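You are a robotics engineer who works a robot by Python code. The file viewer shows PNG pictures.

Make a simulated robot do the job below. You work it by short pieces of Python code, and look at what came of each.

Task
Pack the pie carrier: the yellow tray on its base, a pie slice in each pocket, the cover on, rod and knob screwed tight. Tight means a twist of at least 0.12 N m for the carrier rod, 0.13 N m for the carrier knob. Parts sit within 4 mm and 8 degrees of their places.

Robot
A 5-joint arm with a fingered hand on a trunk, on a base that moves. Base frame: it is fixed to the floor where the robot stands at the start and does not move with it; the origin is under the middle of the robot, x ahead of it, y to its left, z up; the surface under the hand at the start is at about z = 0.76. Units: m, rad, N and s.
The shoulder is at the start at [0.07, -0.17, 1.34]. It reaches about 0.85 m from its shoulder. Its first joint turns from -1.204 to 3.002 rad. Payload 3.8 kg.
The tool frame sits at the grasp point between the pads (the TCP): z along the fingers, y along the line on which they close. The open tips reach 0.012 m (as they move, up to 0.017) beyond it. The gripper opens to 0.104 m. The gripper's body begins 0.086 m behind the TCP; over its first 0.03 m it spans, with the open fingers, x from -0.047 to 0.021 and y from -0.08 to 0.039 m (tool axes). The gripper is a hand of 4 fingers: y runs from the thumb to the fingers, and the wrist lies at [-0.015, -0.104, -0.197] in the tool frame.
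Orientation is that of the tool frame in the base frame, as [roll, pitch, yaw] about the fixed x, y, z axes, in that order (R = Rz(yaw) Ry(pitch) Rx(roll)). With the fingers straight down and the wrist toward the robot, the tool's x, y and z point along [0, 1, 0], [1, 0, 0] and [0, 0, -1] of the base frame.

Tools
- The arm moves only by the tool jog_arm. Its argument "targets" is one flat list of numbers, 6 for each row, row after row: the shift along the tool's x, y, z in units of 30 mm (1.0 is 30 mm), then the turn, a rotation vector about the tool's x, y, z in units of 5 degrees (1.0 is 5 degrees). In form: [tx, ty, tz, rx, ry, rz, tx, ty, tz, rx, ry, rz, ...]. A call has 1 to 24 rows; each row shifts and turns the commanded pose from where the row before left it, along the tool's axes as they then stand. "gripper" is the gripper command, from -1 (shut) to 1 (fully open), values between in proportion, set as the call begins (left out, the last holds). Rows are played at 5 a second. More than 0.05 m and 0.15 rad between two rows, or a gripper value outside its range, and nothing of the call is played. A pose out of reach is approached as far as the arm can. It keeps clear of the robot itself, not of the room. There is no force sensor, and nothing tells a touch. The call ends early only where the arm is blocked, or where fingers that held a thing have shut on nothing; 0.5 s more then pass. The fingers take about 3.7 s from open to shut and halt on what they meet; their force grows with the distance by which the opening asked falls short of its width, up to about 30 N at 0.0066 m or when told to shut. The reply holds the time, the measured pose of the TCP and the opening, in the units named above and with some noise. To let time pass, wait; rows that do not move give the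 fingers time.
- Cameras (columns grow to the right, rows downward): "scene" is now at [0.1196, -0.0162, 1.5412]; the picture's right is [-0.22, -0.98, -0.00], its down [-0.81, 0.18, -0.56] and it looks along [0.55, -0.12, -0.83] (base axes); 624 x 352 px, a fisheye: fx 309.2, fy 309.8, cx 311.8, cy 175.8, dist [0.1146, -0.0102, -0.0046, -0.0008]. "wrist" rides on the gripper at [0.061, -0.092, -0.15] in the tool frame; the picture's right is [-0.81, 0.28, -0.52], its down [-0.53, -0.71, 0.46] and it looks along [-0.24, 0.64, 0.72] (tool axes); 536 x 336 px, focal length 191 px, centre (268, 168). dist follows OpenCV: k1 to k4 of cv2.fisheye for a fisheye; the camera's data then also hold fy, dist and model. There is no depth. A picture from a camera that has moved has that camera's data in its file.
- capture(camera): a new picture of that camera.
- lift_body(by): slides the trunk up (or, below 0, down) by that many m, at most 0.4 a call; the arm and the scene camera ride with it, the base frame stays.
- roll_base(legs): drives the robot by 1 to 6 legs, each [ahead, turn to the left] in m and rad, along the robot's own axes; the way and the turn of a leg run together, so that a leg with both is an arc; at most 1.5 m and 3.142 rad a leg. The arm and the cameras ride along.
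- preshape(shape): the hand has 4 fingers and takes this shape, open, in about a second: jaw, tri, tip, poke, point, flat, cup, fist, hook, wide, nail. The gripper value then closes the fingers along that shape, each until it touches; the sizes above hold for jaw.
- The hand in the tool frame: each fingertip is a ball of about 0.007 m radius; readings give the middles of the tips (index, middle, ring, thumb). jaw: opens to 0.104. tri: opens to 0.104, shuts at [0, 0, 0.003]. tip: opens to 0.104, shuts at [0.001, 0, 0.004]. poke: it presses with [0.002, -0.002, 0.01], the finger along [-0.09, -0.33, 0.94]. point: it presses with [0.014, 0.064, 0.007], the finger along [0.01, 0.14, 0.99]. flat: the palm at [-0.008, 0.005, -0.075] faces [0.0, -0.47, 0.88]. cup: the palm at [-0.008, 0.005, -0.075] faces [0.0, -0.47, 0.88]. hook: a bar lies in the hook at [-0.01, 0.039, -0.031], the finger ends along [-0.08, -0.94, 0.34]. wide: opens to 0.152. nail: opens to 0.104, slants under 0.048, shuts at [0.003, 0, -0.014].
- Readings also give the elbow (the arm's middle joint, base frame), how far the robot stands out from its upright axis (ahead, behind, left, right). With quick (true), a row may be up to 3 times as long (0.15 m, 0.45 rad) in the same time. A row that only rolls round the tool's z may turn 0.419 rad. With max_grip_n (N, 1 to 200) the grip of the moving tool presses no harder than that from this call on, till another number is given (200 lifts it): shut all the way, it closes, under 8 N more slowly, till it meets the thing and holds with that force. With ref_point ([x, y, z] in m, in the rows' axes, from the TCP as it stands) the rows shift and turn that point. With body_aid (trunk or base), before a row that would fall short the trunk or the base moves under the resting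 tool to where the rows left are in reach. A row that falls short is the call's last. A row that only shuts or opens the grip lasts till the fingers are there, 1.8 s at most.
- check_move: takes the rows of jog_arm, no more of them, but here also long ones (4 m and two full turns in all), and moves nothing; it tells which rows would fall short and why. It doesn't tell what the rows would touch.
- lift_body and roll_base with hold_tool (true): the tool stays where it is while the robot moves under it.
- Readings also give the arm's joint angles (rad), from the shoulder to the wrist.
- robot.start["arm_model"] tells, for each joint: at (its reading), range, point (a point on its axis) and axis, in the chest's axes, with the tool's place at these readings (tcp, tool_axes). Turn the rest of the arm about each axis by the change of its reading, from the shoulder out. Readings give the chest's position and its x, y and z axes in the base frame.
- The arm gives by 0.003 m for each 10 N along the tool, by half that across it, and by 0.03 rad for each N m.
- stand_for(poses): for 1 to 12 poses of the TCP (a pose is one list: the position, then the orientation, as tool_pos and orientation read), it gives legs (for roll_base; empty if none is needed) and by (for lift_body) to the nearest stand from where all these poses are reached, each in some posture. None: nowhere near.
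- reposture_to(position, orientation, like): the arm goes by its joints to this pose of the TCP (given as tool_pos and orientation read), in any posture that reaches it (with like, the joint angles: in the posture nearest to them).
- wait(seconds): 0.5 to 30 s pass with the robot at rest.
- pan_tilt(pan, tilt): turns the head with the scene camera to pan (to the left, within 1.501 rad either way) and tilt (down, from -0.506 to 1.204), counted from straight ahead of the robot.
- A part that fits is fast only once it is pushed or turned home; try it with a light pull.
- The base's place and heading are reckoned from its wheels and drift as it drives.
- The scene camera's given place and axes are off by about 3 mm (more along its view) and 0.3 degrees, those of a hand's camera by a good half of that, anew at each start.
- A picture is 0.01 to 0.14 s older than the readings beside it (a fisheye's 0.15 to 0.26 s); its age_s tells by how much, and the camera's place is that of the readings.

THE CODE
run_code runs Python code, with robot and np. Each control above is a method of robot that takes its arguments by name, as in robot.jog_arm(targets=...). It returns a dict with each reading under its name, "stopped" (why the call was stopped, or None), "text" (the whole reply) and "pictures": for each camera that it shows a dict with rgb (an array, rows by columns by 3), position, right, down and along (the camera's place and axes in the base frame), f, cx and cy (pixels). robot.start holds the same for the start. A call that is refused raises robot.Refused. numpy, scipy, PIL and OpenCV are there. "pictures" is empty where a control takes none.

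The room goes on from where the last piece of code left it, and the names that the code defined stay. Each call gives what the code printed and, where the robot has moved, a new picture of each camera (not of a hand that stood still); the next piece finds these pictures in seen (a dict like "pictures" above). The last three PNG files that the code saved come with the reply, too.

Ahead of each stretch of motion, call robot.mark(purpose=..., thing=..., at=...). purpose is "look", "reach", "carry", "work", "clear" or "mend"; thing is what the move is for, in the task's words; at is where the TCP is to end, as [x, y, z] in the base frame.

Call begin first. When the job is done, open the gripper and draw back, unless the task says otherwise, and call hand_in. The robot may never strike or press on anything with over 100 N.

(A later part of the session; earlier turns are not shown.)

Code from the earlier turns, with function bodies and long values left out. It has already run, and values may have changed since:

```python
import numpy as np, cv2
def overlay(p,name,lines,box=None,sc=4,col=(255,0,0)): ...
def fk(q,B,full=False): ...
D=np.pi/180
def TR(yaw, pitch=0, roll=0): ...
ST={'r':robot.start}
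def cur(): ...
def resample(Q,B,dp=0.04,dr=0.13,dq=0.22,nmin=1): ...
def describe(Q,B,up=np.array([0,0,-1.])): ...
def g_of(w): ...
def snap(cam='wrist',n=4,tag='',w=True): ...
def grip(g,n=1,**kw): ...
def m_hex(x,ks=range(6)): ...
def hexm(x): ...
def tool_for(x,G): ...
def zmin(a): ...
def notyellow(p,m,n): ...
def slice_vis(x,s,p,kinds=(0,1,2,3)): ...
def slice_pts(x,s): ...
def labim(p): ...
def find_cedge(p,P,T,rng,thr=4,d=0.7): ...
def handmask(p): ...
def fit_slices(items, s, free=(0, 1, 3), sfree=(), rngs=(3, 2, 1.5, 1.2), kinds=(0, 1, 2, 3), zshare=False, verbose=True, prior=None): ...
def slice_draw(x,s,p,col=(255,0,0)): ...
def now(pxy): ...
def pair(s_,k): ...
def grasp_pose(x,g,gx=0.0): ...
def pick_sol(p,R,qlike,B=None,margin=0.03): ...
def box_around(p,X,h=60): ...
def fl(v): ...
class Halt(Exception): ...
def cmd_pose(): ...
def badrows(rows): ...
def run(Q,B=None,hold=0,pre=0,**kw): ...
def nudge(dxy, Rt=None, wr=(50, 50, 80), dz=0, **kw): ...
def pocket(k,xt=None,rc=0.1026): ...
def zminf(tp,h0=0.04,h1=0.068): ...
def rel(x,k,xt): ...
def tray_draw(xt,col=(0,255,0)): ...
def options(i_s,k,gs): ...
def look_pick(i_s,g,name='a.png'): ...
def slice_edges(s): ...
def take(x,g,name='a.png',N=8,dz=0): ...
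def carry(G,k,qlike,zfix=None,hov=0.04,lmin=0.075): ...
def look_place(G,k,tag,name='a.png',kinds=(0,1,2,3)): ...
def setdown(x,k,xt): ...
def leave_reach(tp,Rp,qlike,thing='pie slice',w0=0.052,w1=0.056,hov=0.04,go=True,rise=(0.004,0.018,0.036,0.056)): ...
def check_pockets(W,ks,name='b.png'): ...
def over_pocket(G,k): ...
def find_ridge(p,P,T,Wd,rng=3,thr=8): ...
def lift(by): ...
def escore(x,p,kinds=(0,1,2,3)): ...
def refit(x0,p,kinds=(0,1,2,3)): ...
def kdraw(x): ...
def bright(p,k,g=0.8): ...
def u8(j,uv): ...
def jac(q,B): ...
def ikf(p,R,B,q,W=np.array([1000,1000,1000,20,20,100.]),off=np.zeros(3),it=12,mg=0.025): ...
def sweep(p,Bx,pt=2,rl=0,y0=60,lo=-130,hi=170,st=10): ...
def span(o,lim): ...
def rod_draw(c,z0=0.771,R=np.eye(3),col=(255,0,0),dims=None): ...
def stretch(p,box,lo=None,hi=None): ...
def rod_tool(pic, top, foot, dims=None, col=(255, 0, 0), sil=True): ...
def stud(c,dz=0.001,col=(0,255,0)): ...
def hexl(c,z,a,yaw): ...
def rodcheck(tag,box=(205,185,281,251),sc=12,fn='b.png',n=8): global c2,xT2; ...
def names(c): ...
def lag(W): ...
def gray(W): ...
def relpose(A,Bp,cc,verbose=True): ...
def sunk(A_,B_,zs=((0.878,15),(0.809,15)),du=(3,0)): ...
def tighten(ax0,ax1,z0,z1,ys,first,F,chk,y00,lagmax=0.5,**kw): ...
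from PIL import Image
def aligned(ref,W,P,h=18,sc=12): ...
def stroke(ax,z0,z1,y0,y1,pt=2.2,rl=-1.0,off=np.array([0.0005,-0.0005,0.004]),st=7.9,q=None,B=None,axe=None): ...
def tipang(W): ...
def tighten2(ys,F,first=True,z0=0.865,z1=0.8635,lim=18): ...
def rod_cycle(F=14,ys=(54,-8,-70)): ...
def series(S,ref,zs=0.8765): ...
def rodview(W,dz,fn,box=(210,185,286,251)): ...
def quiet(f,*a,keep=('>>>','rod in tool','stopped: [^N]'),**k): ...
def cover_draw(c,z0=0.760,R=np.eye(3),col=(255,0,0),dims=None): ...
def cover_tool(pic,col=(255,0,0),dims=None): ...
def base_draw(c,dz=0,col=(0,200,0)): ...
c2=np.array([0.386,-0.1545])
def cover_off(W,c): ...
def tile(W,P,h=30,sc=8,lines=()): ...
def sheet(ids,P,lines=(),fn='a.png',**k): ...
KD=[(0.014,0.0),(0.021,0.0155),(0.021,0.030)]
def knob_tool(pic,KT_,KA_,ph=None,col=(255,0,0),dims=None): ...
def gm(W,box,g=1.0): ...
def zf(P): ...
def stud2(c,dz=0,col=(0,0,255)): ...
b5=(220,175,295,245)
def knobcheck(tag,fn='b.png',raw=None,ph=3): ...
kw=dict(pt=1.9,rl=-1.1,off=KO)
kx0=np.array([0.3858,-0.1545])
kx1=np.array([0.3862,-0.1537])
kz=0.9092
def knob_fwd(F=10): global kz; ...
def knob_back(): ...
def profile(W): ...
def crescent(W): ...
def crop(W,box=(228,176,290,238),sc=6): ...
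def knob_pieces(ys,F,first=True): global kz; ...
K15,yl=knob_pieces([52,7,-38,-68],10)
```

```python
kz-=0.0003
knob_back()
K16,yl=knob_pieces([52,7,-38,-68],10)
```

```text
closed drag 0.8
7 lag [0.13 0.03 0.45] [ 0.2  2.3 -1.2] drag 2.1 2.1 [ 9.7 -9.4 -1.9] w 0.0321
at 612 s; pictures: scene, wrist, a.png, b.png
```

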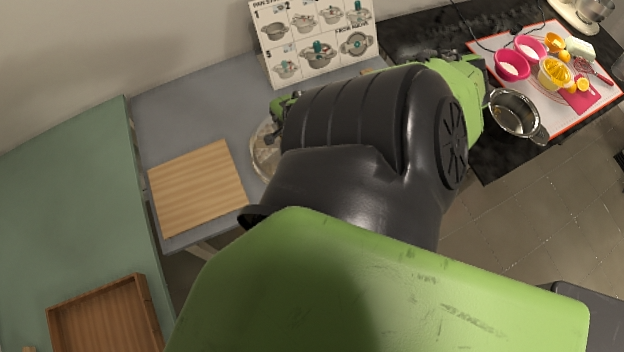

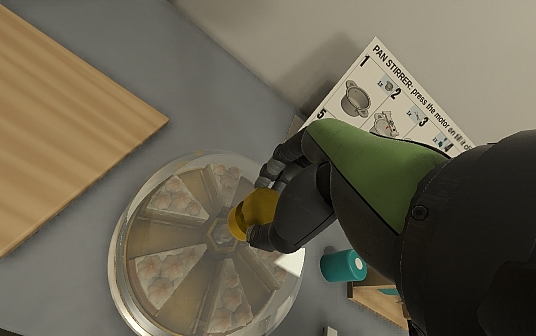

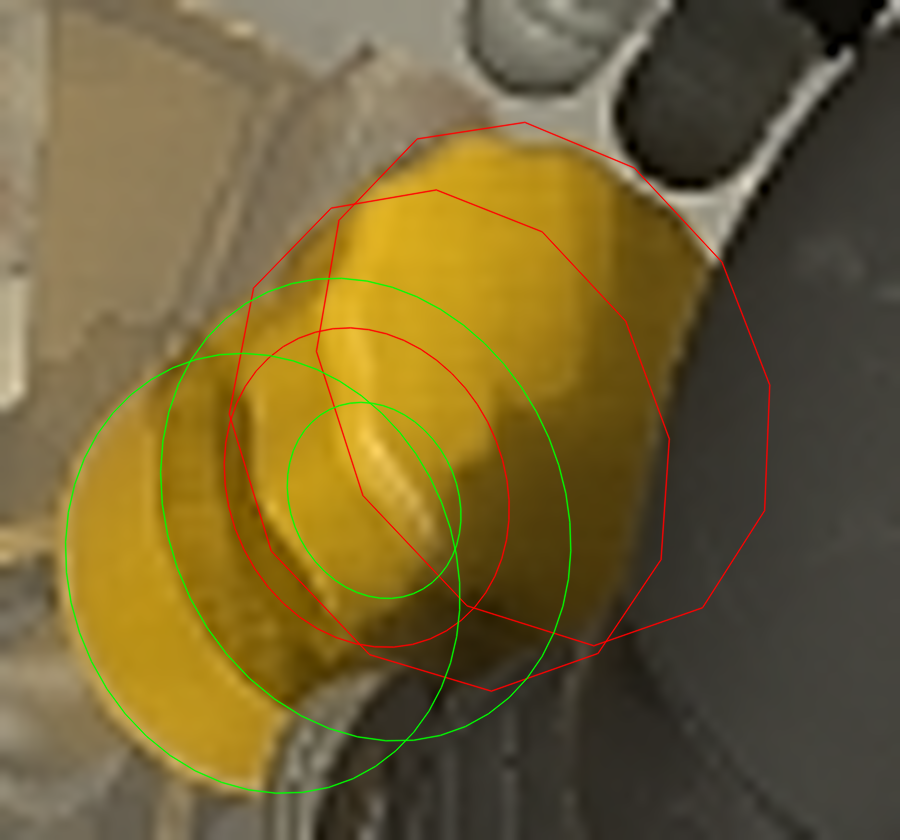

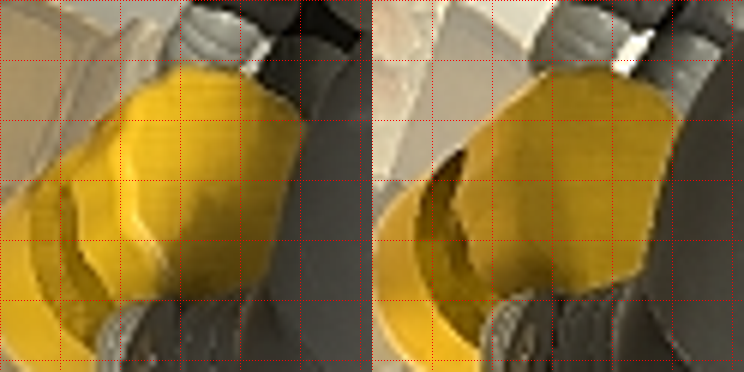

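```python
sa,sb=45/120,60/120
Q,E=stroke(kx0+(kx1-kx0)*sa,kz-0.0002,kz-0.0003,7,-8,axe=kx0+(kx1-kx0)*sb,**kw)
run(Q[1:],pre=1,gripper=-1,max_grip_n=14); print(ST['r']['fingertips'])
Wk20=snap(n=8,tag='knob -8'); print(lag(Wk20),Wk20['r']['fingertips'])
K17,yl=knob_pieces([-8,-23],14,first=False)
Image.fromarray(np.hstack([crop(W) for W in (K16[0],K16[1],Wk20,K17[0])])).save('b.png')
```

```text
t 612.7 stopped: None | pos [0.3905, -0.1516, 0.9049] ypr [-7.29  1.75 -0.97] w 0.0313 q [-0.564  0.834  1.962 -1.197  1.531] B [-0.149  -0.0946  0.8712  1.409 ]
  err mm [3.2 2.4 0.2] deg [ 0.09 -0.12  0.71]
[[0.0099, 0.0196, 0.004], [-0.0077, 0.0212, 0.0038], [-0.0253, -0.0041, -0.0662], [-0.0007, -0.0265, 0.0026]]
(array([ 0.0827, -0.1026,  0.7163]), array([3.0453, 2.4866, 0.131 ])) [[0.0099, 0.0196, 0.004], [-0.0077, 0.0212, 0.0038], [-0.0253, -0.0041, -0.0662], [-0.0007, -0.0265, 0.0026]]
-23 lag [ 0.08 -0.05  0.57] [1.4 0.6 0.5] drag 1.6 1.6 [ 9.3 -7.7 -0.8] w 0.031
at 615 s; pictures: scene, wrist, b.png
```

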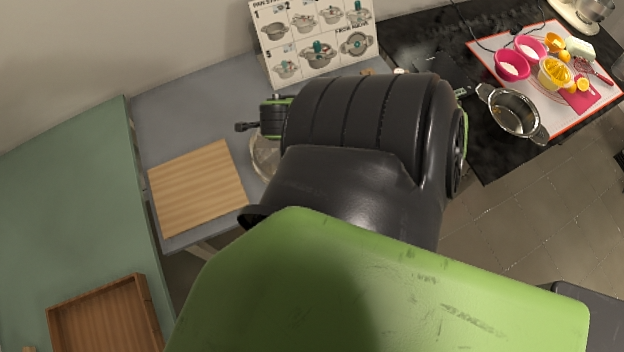

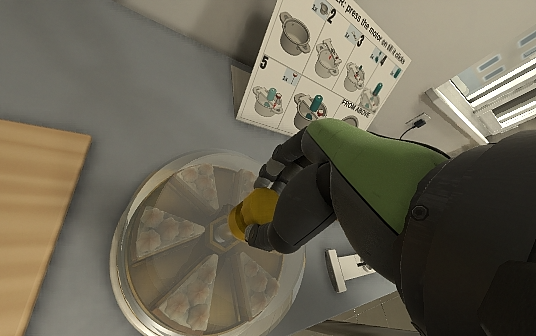

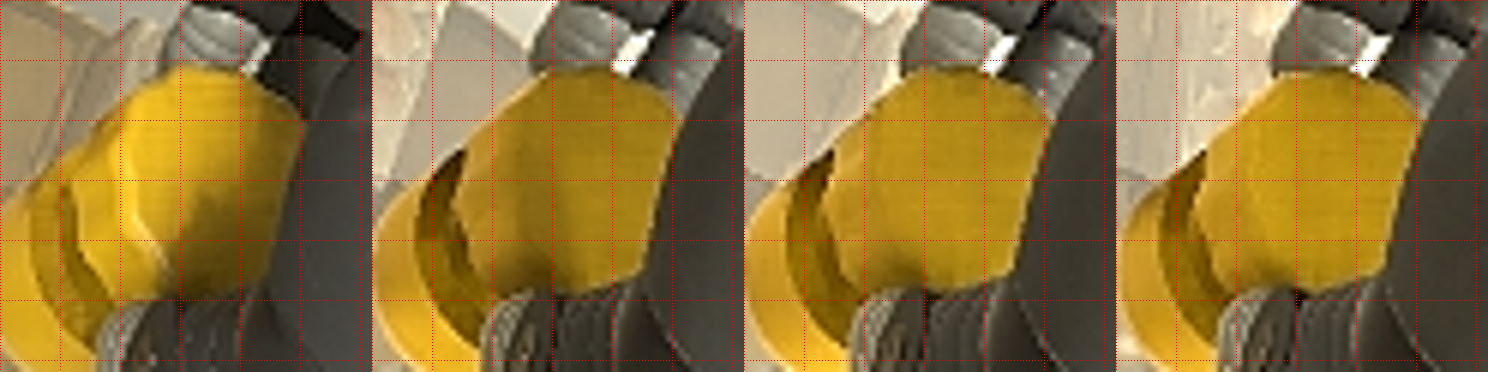

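```python
def spokes(c,yaw,col):
    L=[(hexl(c,0.802,0.0173,yaw*D),col)]
    for k in range(6):
        a=(yaw+60*k)*D; L.append((np.array([[c[0]+r*np.cos(a),c[1]+r*np.sin(a),0.816] for r in (0.03,0.1)]),col))
    return L
for W,fn in ((K15[1],'a.png'),(K16[1],'b.png'),(K17[0],'c.png')):
    overlay(stretch(W,(130,180,220,320)),fn,spokes(c2,-25.85,(255,0,255))+base_draw(c2)[:1],(100,140,320,336),4)
```

```text
at 615 s; pictures: a.png, b.png, c.png
```

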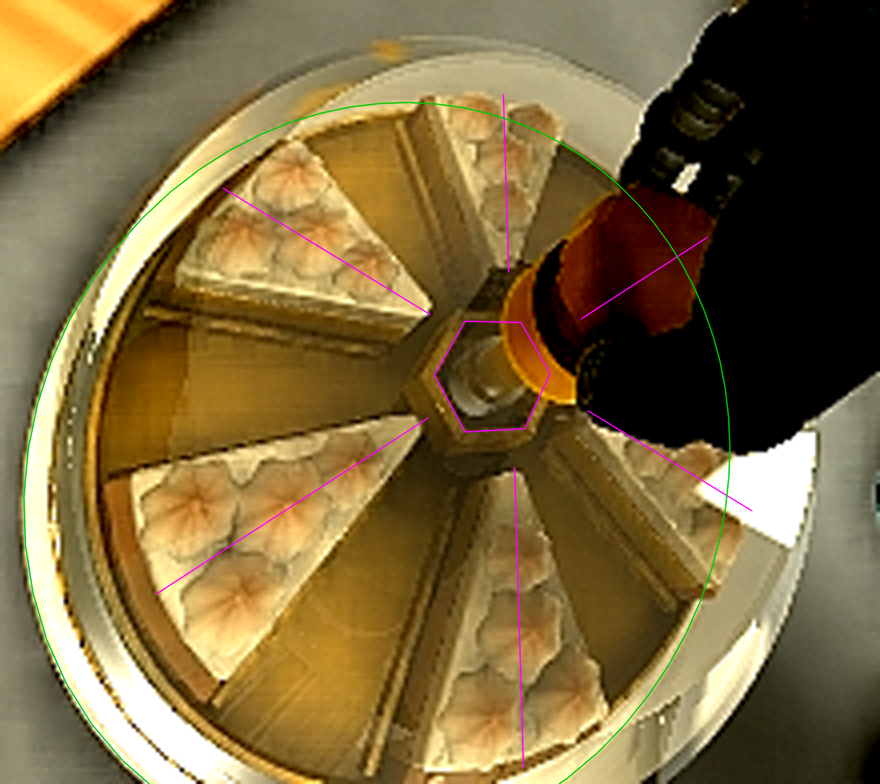

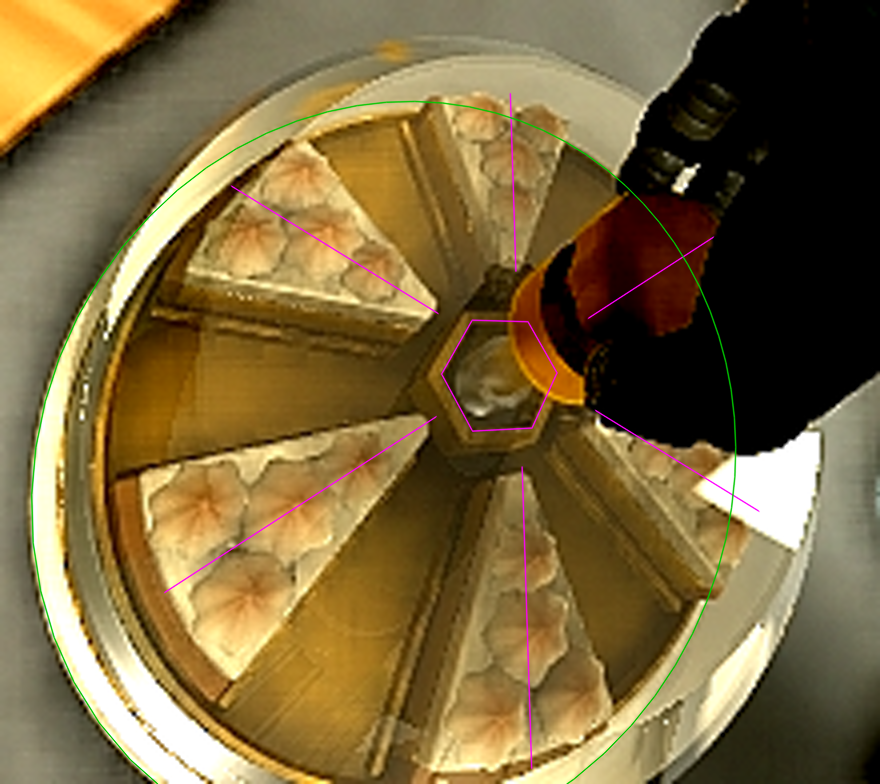

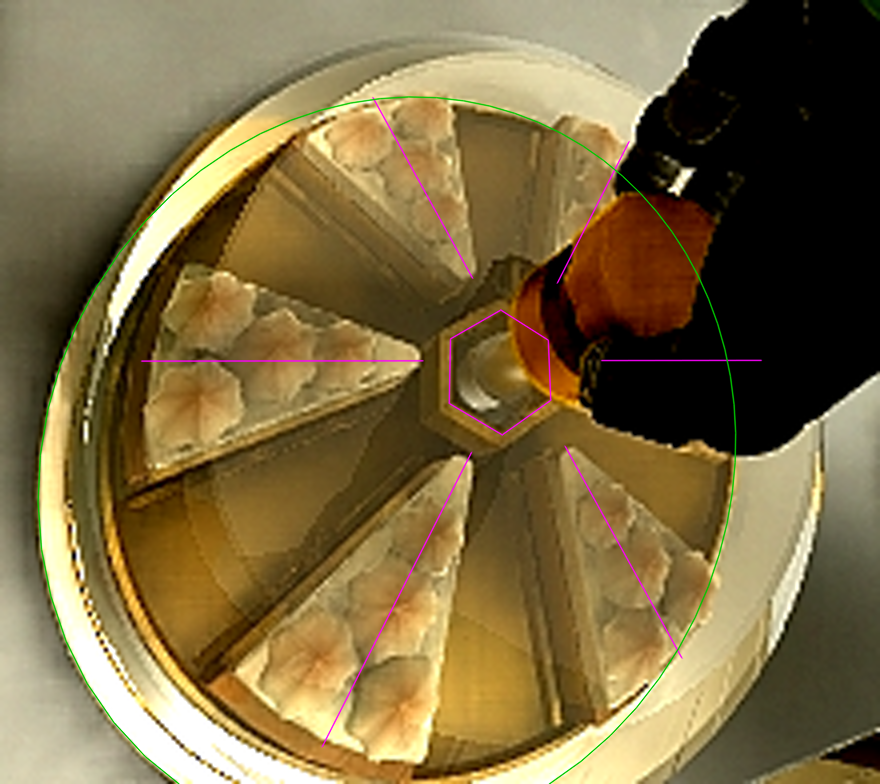

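```python
K18,yl=knob_pieces([-23,-38],14,first=False)
Image.fromarray(np.hstack([crop(W) for W in (K16[1],Wk20,K17[0],K18[0])])).save('b.png')
print(K18[0]['r']['fingertips']); relpose(K15[2],K18[0],c2); relpose(K15[1],K16[1],c2)
```

```text
-38 lag [ 0.24 -0.18  0.7 ] [3.2 3.4 0.5] drag -4.7 -4.7 [ 8.8 -9.3  4.5] w 0.0316
[[0.0088, 0.0189, 0.004], [-0.0093, 0.0233, 0.0034], [-0.0253, -0.0041, -0.0662], [0.0045, -0.0268, 0.0036]]
n 257 med 0.109 tcp shift mm [ 1.65  2.45 -0.28] rot deg [ 0.293 -0.39   0.674]
n 80 med 0.109 tcp shift mm [-1.01  1.74 -0.17] rot deg [ 0.01  -0.027  0.224]
at 616 s; pictures: scene, wrist, b.png
```

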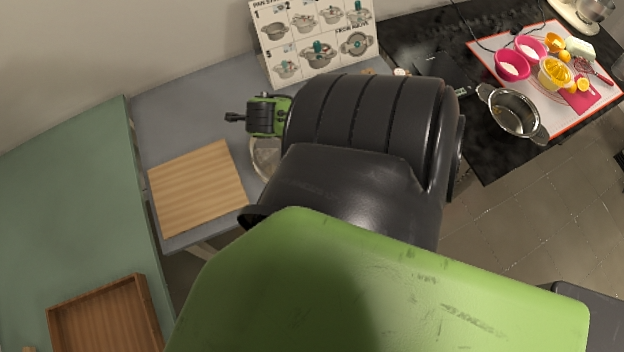

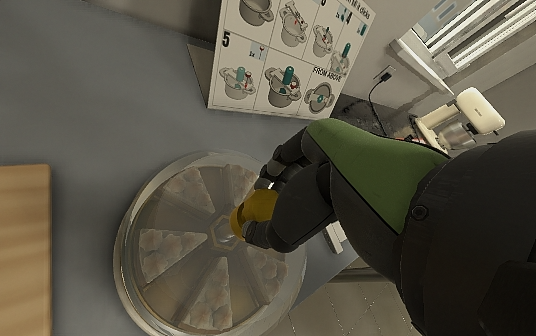

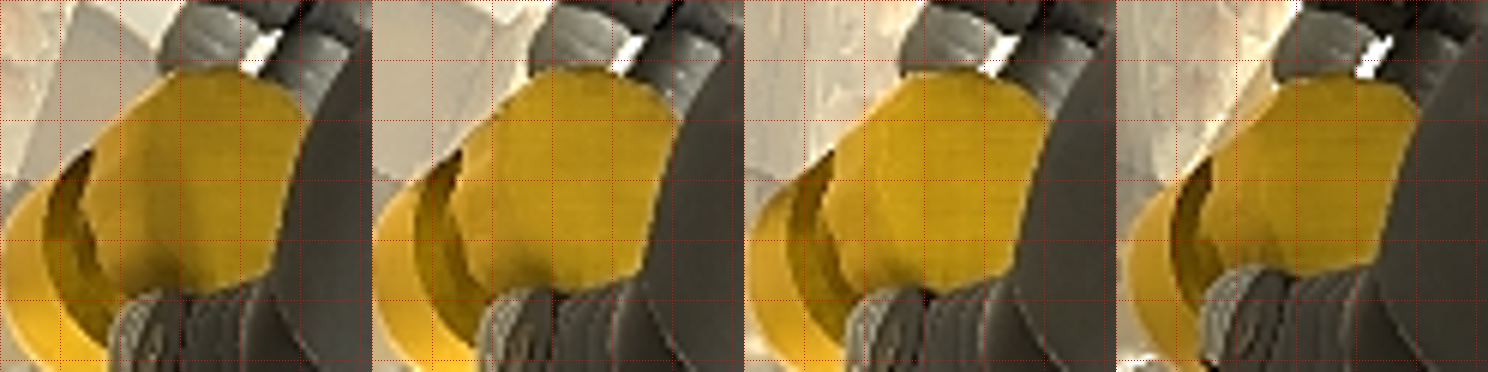

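```python
robot.mark(purpose='clear',thing='carrier knob',at=[0.386,-0.154,0.975])
grip(g_of(0.066),1)
Wk21=snap(n=8,tag='knob released'); relpose(K18[0],Wk21,c2)
lift(0.07)
Wf1=snap(n=8,tag='final above')
overlay(gm(Wk21,b5),'a.png',cover_draw(c2,0.8785,dims=KD)+cover_draw(c2,0.771,col=(0,255,0))[1:],b5,12)
bf=(100,170,300,336)
overlay(stretch(Wf1,bf),'b.png',spokes(c2,-25.85,(255,0,255))+base_draw(c2)[:1]+cover_draw(c2,0.771)[:1],bf,5)
q,B,p,R=cur()
for tgt,y in (([0.36,-0.27,1.07],-10),([0.36,-0.30,1.08],0),([0.40,-0.28,1.08],10)):
    qe,ep,er=ikf(np.array(tgt),TR(y,2,-1),B,q,W=np.array([1000,1000,1000,5,5,2.]),it=30); describe([qe],B)
print(q)
```

```text
t 617.4 stopped: None | pos [0.3847, -0.1535, 0.9049] ypr [-37.92   0.21  -0.86] w 0.0657 q [-0.353  0.682  1.901 -1.613  1.751] B [-0.1494 -0.0964  0.8712  1.408 ]
  tips [[0.0086, 0.0394, 0.0041], [-0.008, 0.0399, 0.0043], [-0.0248, -0.0066, -0.0577], [0.0, -0.0422, 0.0031]]
n 301 med 0.155 tcp shift mm [-2.62 -1.38  0.17] rot deg [-0.208  0.343 -0.664]
t 619.3 stopped: None | pos [0.3875, -0.1538, 0.9743] ypr [-37.91   0.21  -0.92] w 0.0658 q [-0.353  0.682  1.897 -1.609  1.751] B [-0.1498 -0.0956  0.8713  1.4795]
[-1.13  1.36  2.27 -1.65  2.98] tcp [ 0.36 -0.27  1.07] ypr [-52.  14.  18.] tilt 23 wrist [ 0.21 -0.2   1.22] elbow [ 0.24 -0.4   1.42]
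[-0.97  1.41  2.28 -1.76  2.52] tcp [ 0.405 -0.238  1.11 ] ypr [-33.  24.   4.] tilt 24 wrist [ 0.24 -0.17  1.25] elbow [ 0.26 -0.39  1.43]
[-0.99  1.39  2.2  -1.68  2.66] tcp [ 0.412 -0.254  1.09 ] ypr [-40.  22.  10.] tilt 24 wrist [ 0.25 -0.18  1.23] elbow [ 0.26 -0.39  1.42]
[-0.353  0.682  1.899 -1.609  1.751]
at 620 s; pictures: scene, wrist, a.png, b.png
```

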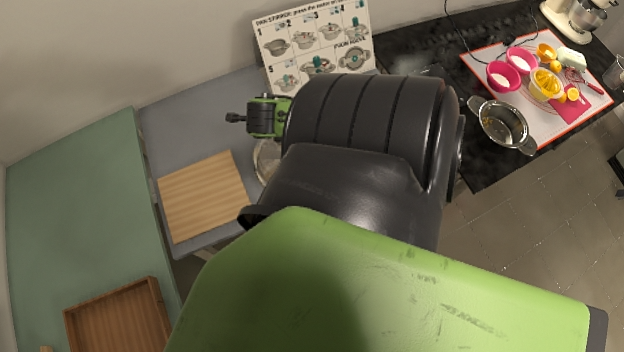

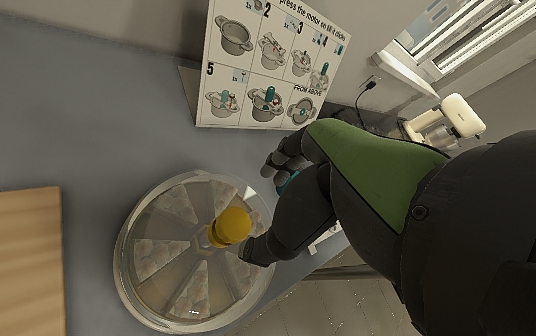

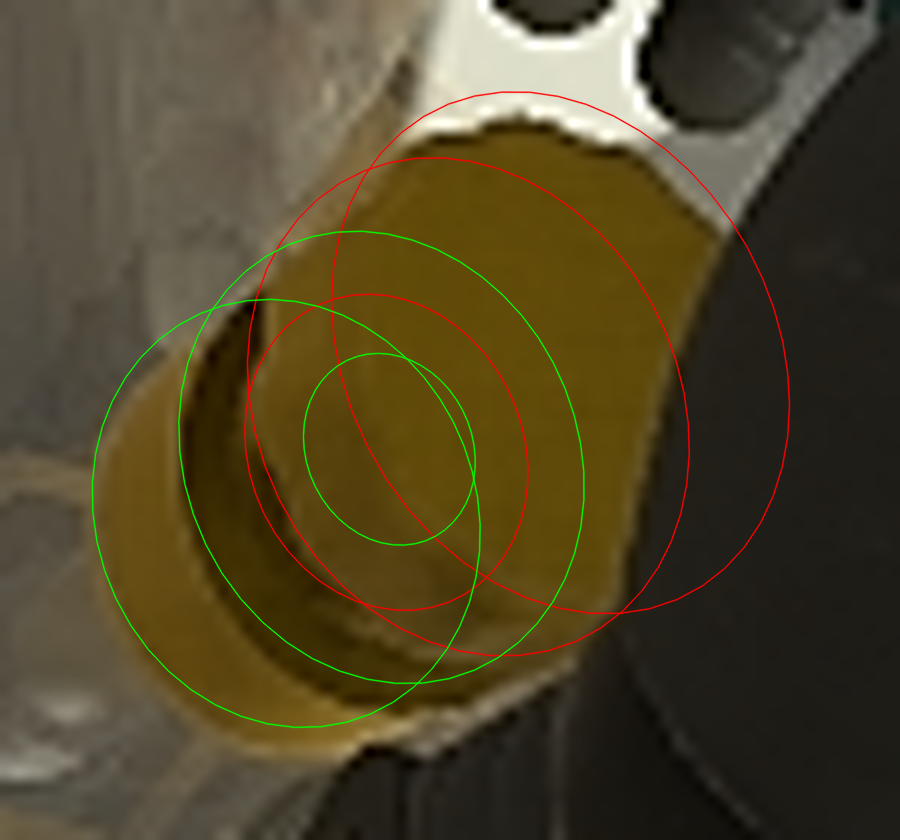

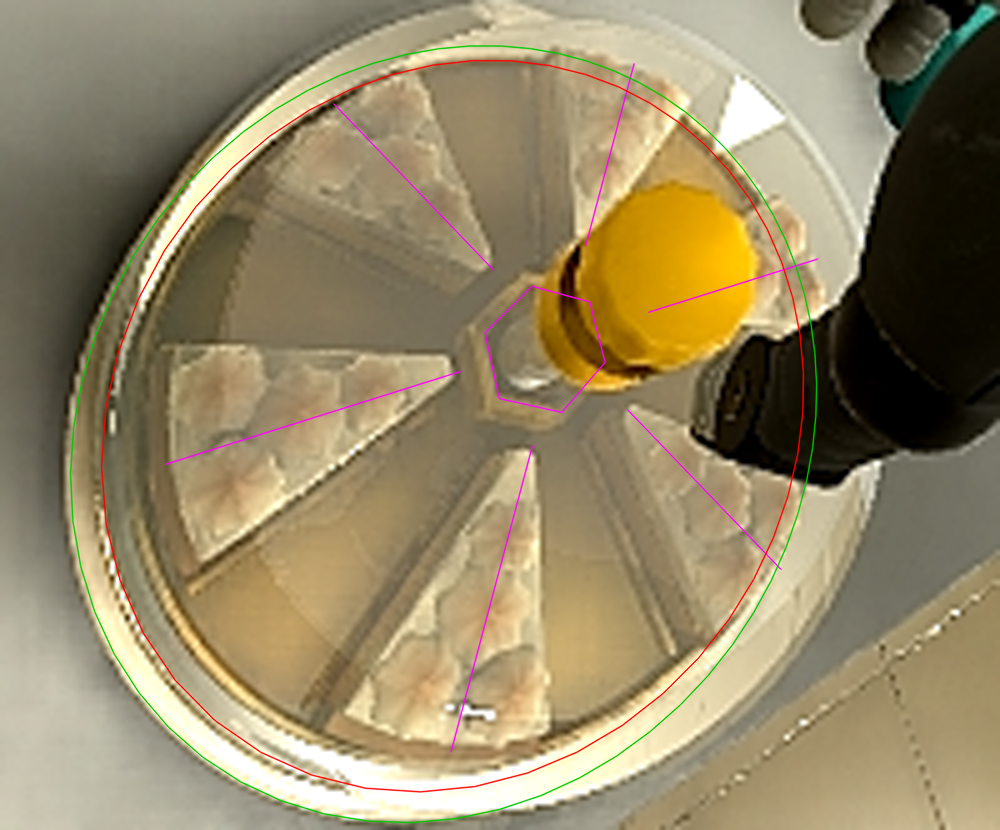

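```python
q,B,p,R=cur()
qe=np.array([-0.8,1.05,2.03,-1.4,2.15])
Qr=resample(np.array([q+(qe-q)*s for s in np.linspace(0,1,12)]),B); describe(Qr,B)
zz_=[fk(a,B)[0][2] for a in Qr]
if min(zz_)>0.96:
    robot.mark(purpose='clear',thing='pie carrier',at=fl(fk(qe,B)[0]))
    run(Qr,gripper=1)
    Wf2=snap(n=8,tag='final')
    overlay(Wf2,'a.png',[],(0,100,300,336),4)
```

```text
[-0.41  0.73  1.91 -1.58  1.8 ] tcp [ 0.388 -0.171  0.978] ypr [-38.   2.  -1.] tilt 2 wrist [ 0.29 -0.11  1.17] elbow [ 0.15 -0.35  1.23]
[-0.53  0.83  1.95 -1.52  1.91] tcp [ 0.391 -0.204  0.987] ypr [-37.   5.   0.] tilt 5 wrist [ 0.28 -0.14  1.17] elbow [ 0.16 -0.38  1.27]
[-0.71  0.97  2.   -1.44  2.07] tcp [ 0.389 -0.235  0.998] ypr [-33.   8.   1.] tilt 8 wrist [ 0.27 -0.18  1.18] elbow [ 0.17 -0.41  1.31]
[-0.8   1.05  2.03 -1.4   2.15] tcp [ 0.384 -0.246  1.004] ypr [-31.   8.   1.] tilt 8 wrist [ 0.26 -0.19  1.18] elbow [ 0.19 -0.42  1.34]
t 621.2 stopped: None | pos [0.3846, -0.245, 1.0034] ypr [-31.4    8.34   1.27] w 0.0992 q [-0.806  1.054  2.033 -1.4    2.161] B [-0.15   -0.0955  0.8714  1.4795]
  err mm [ 0.2  0.7 -0.2] deg [ 0.28 -0.14 -0.08]
at 622 s; pictures: scene, wrist, a.png
```

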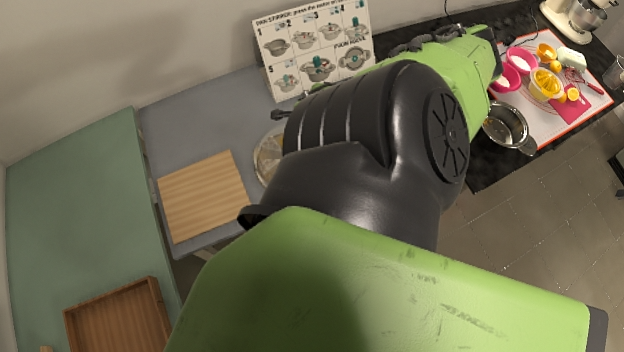

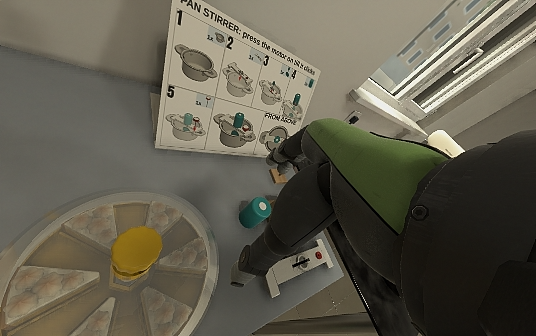

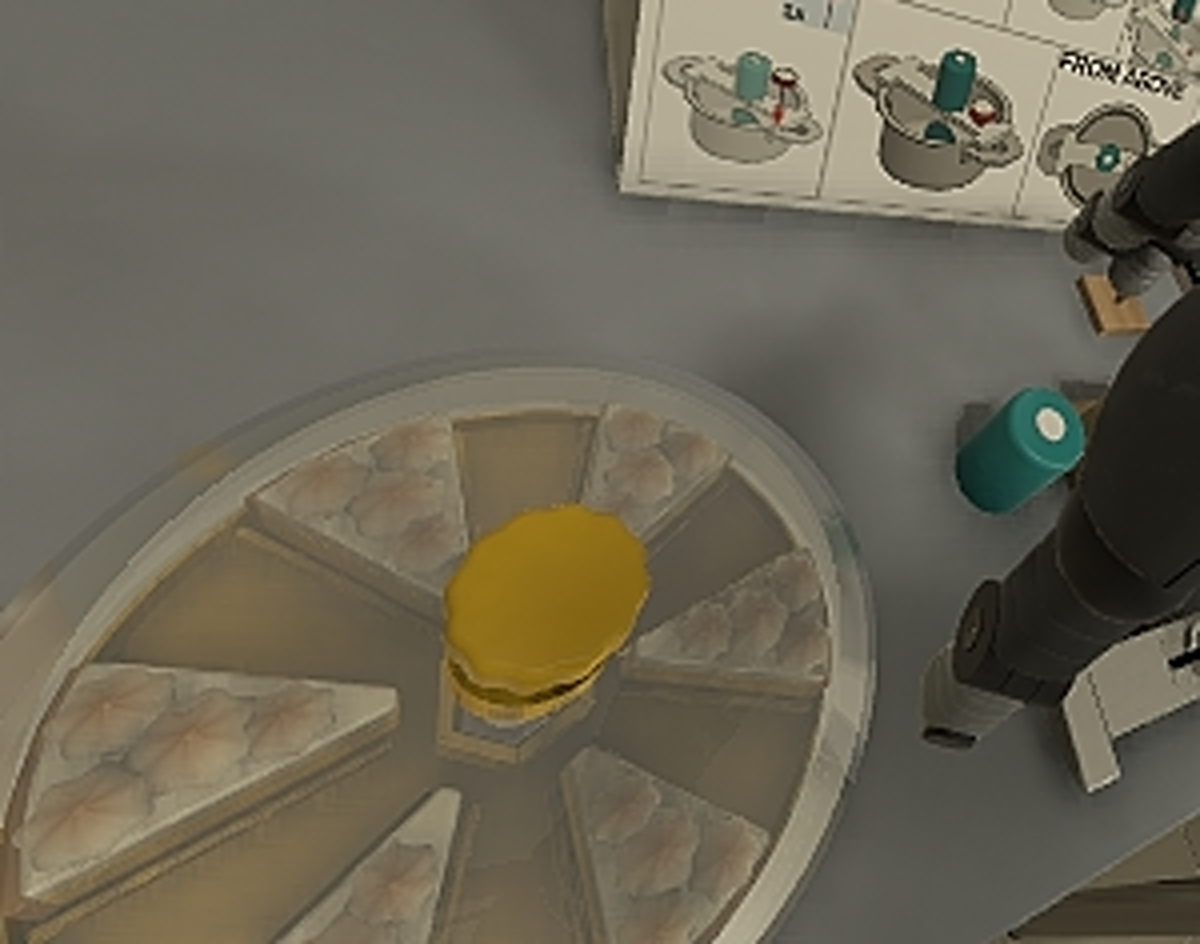

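Request:
hand_in()

```text
Handed in.
```

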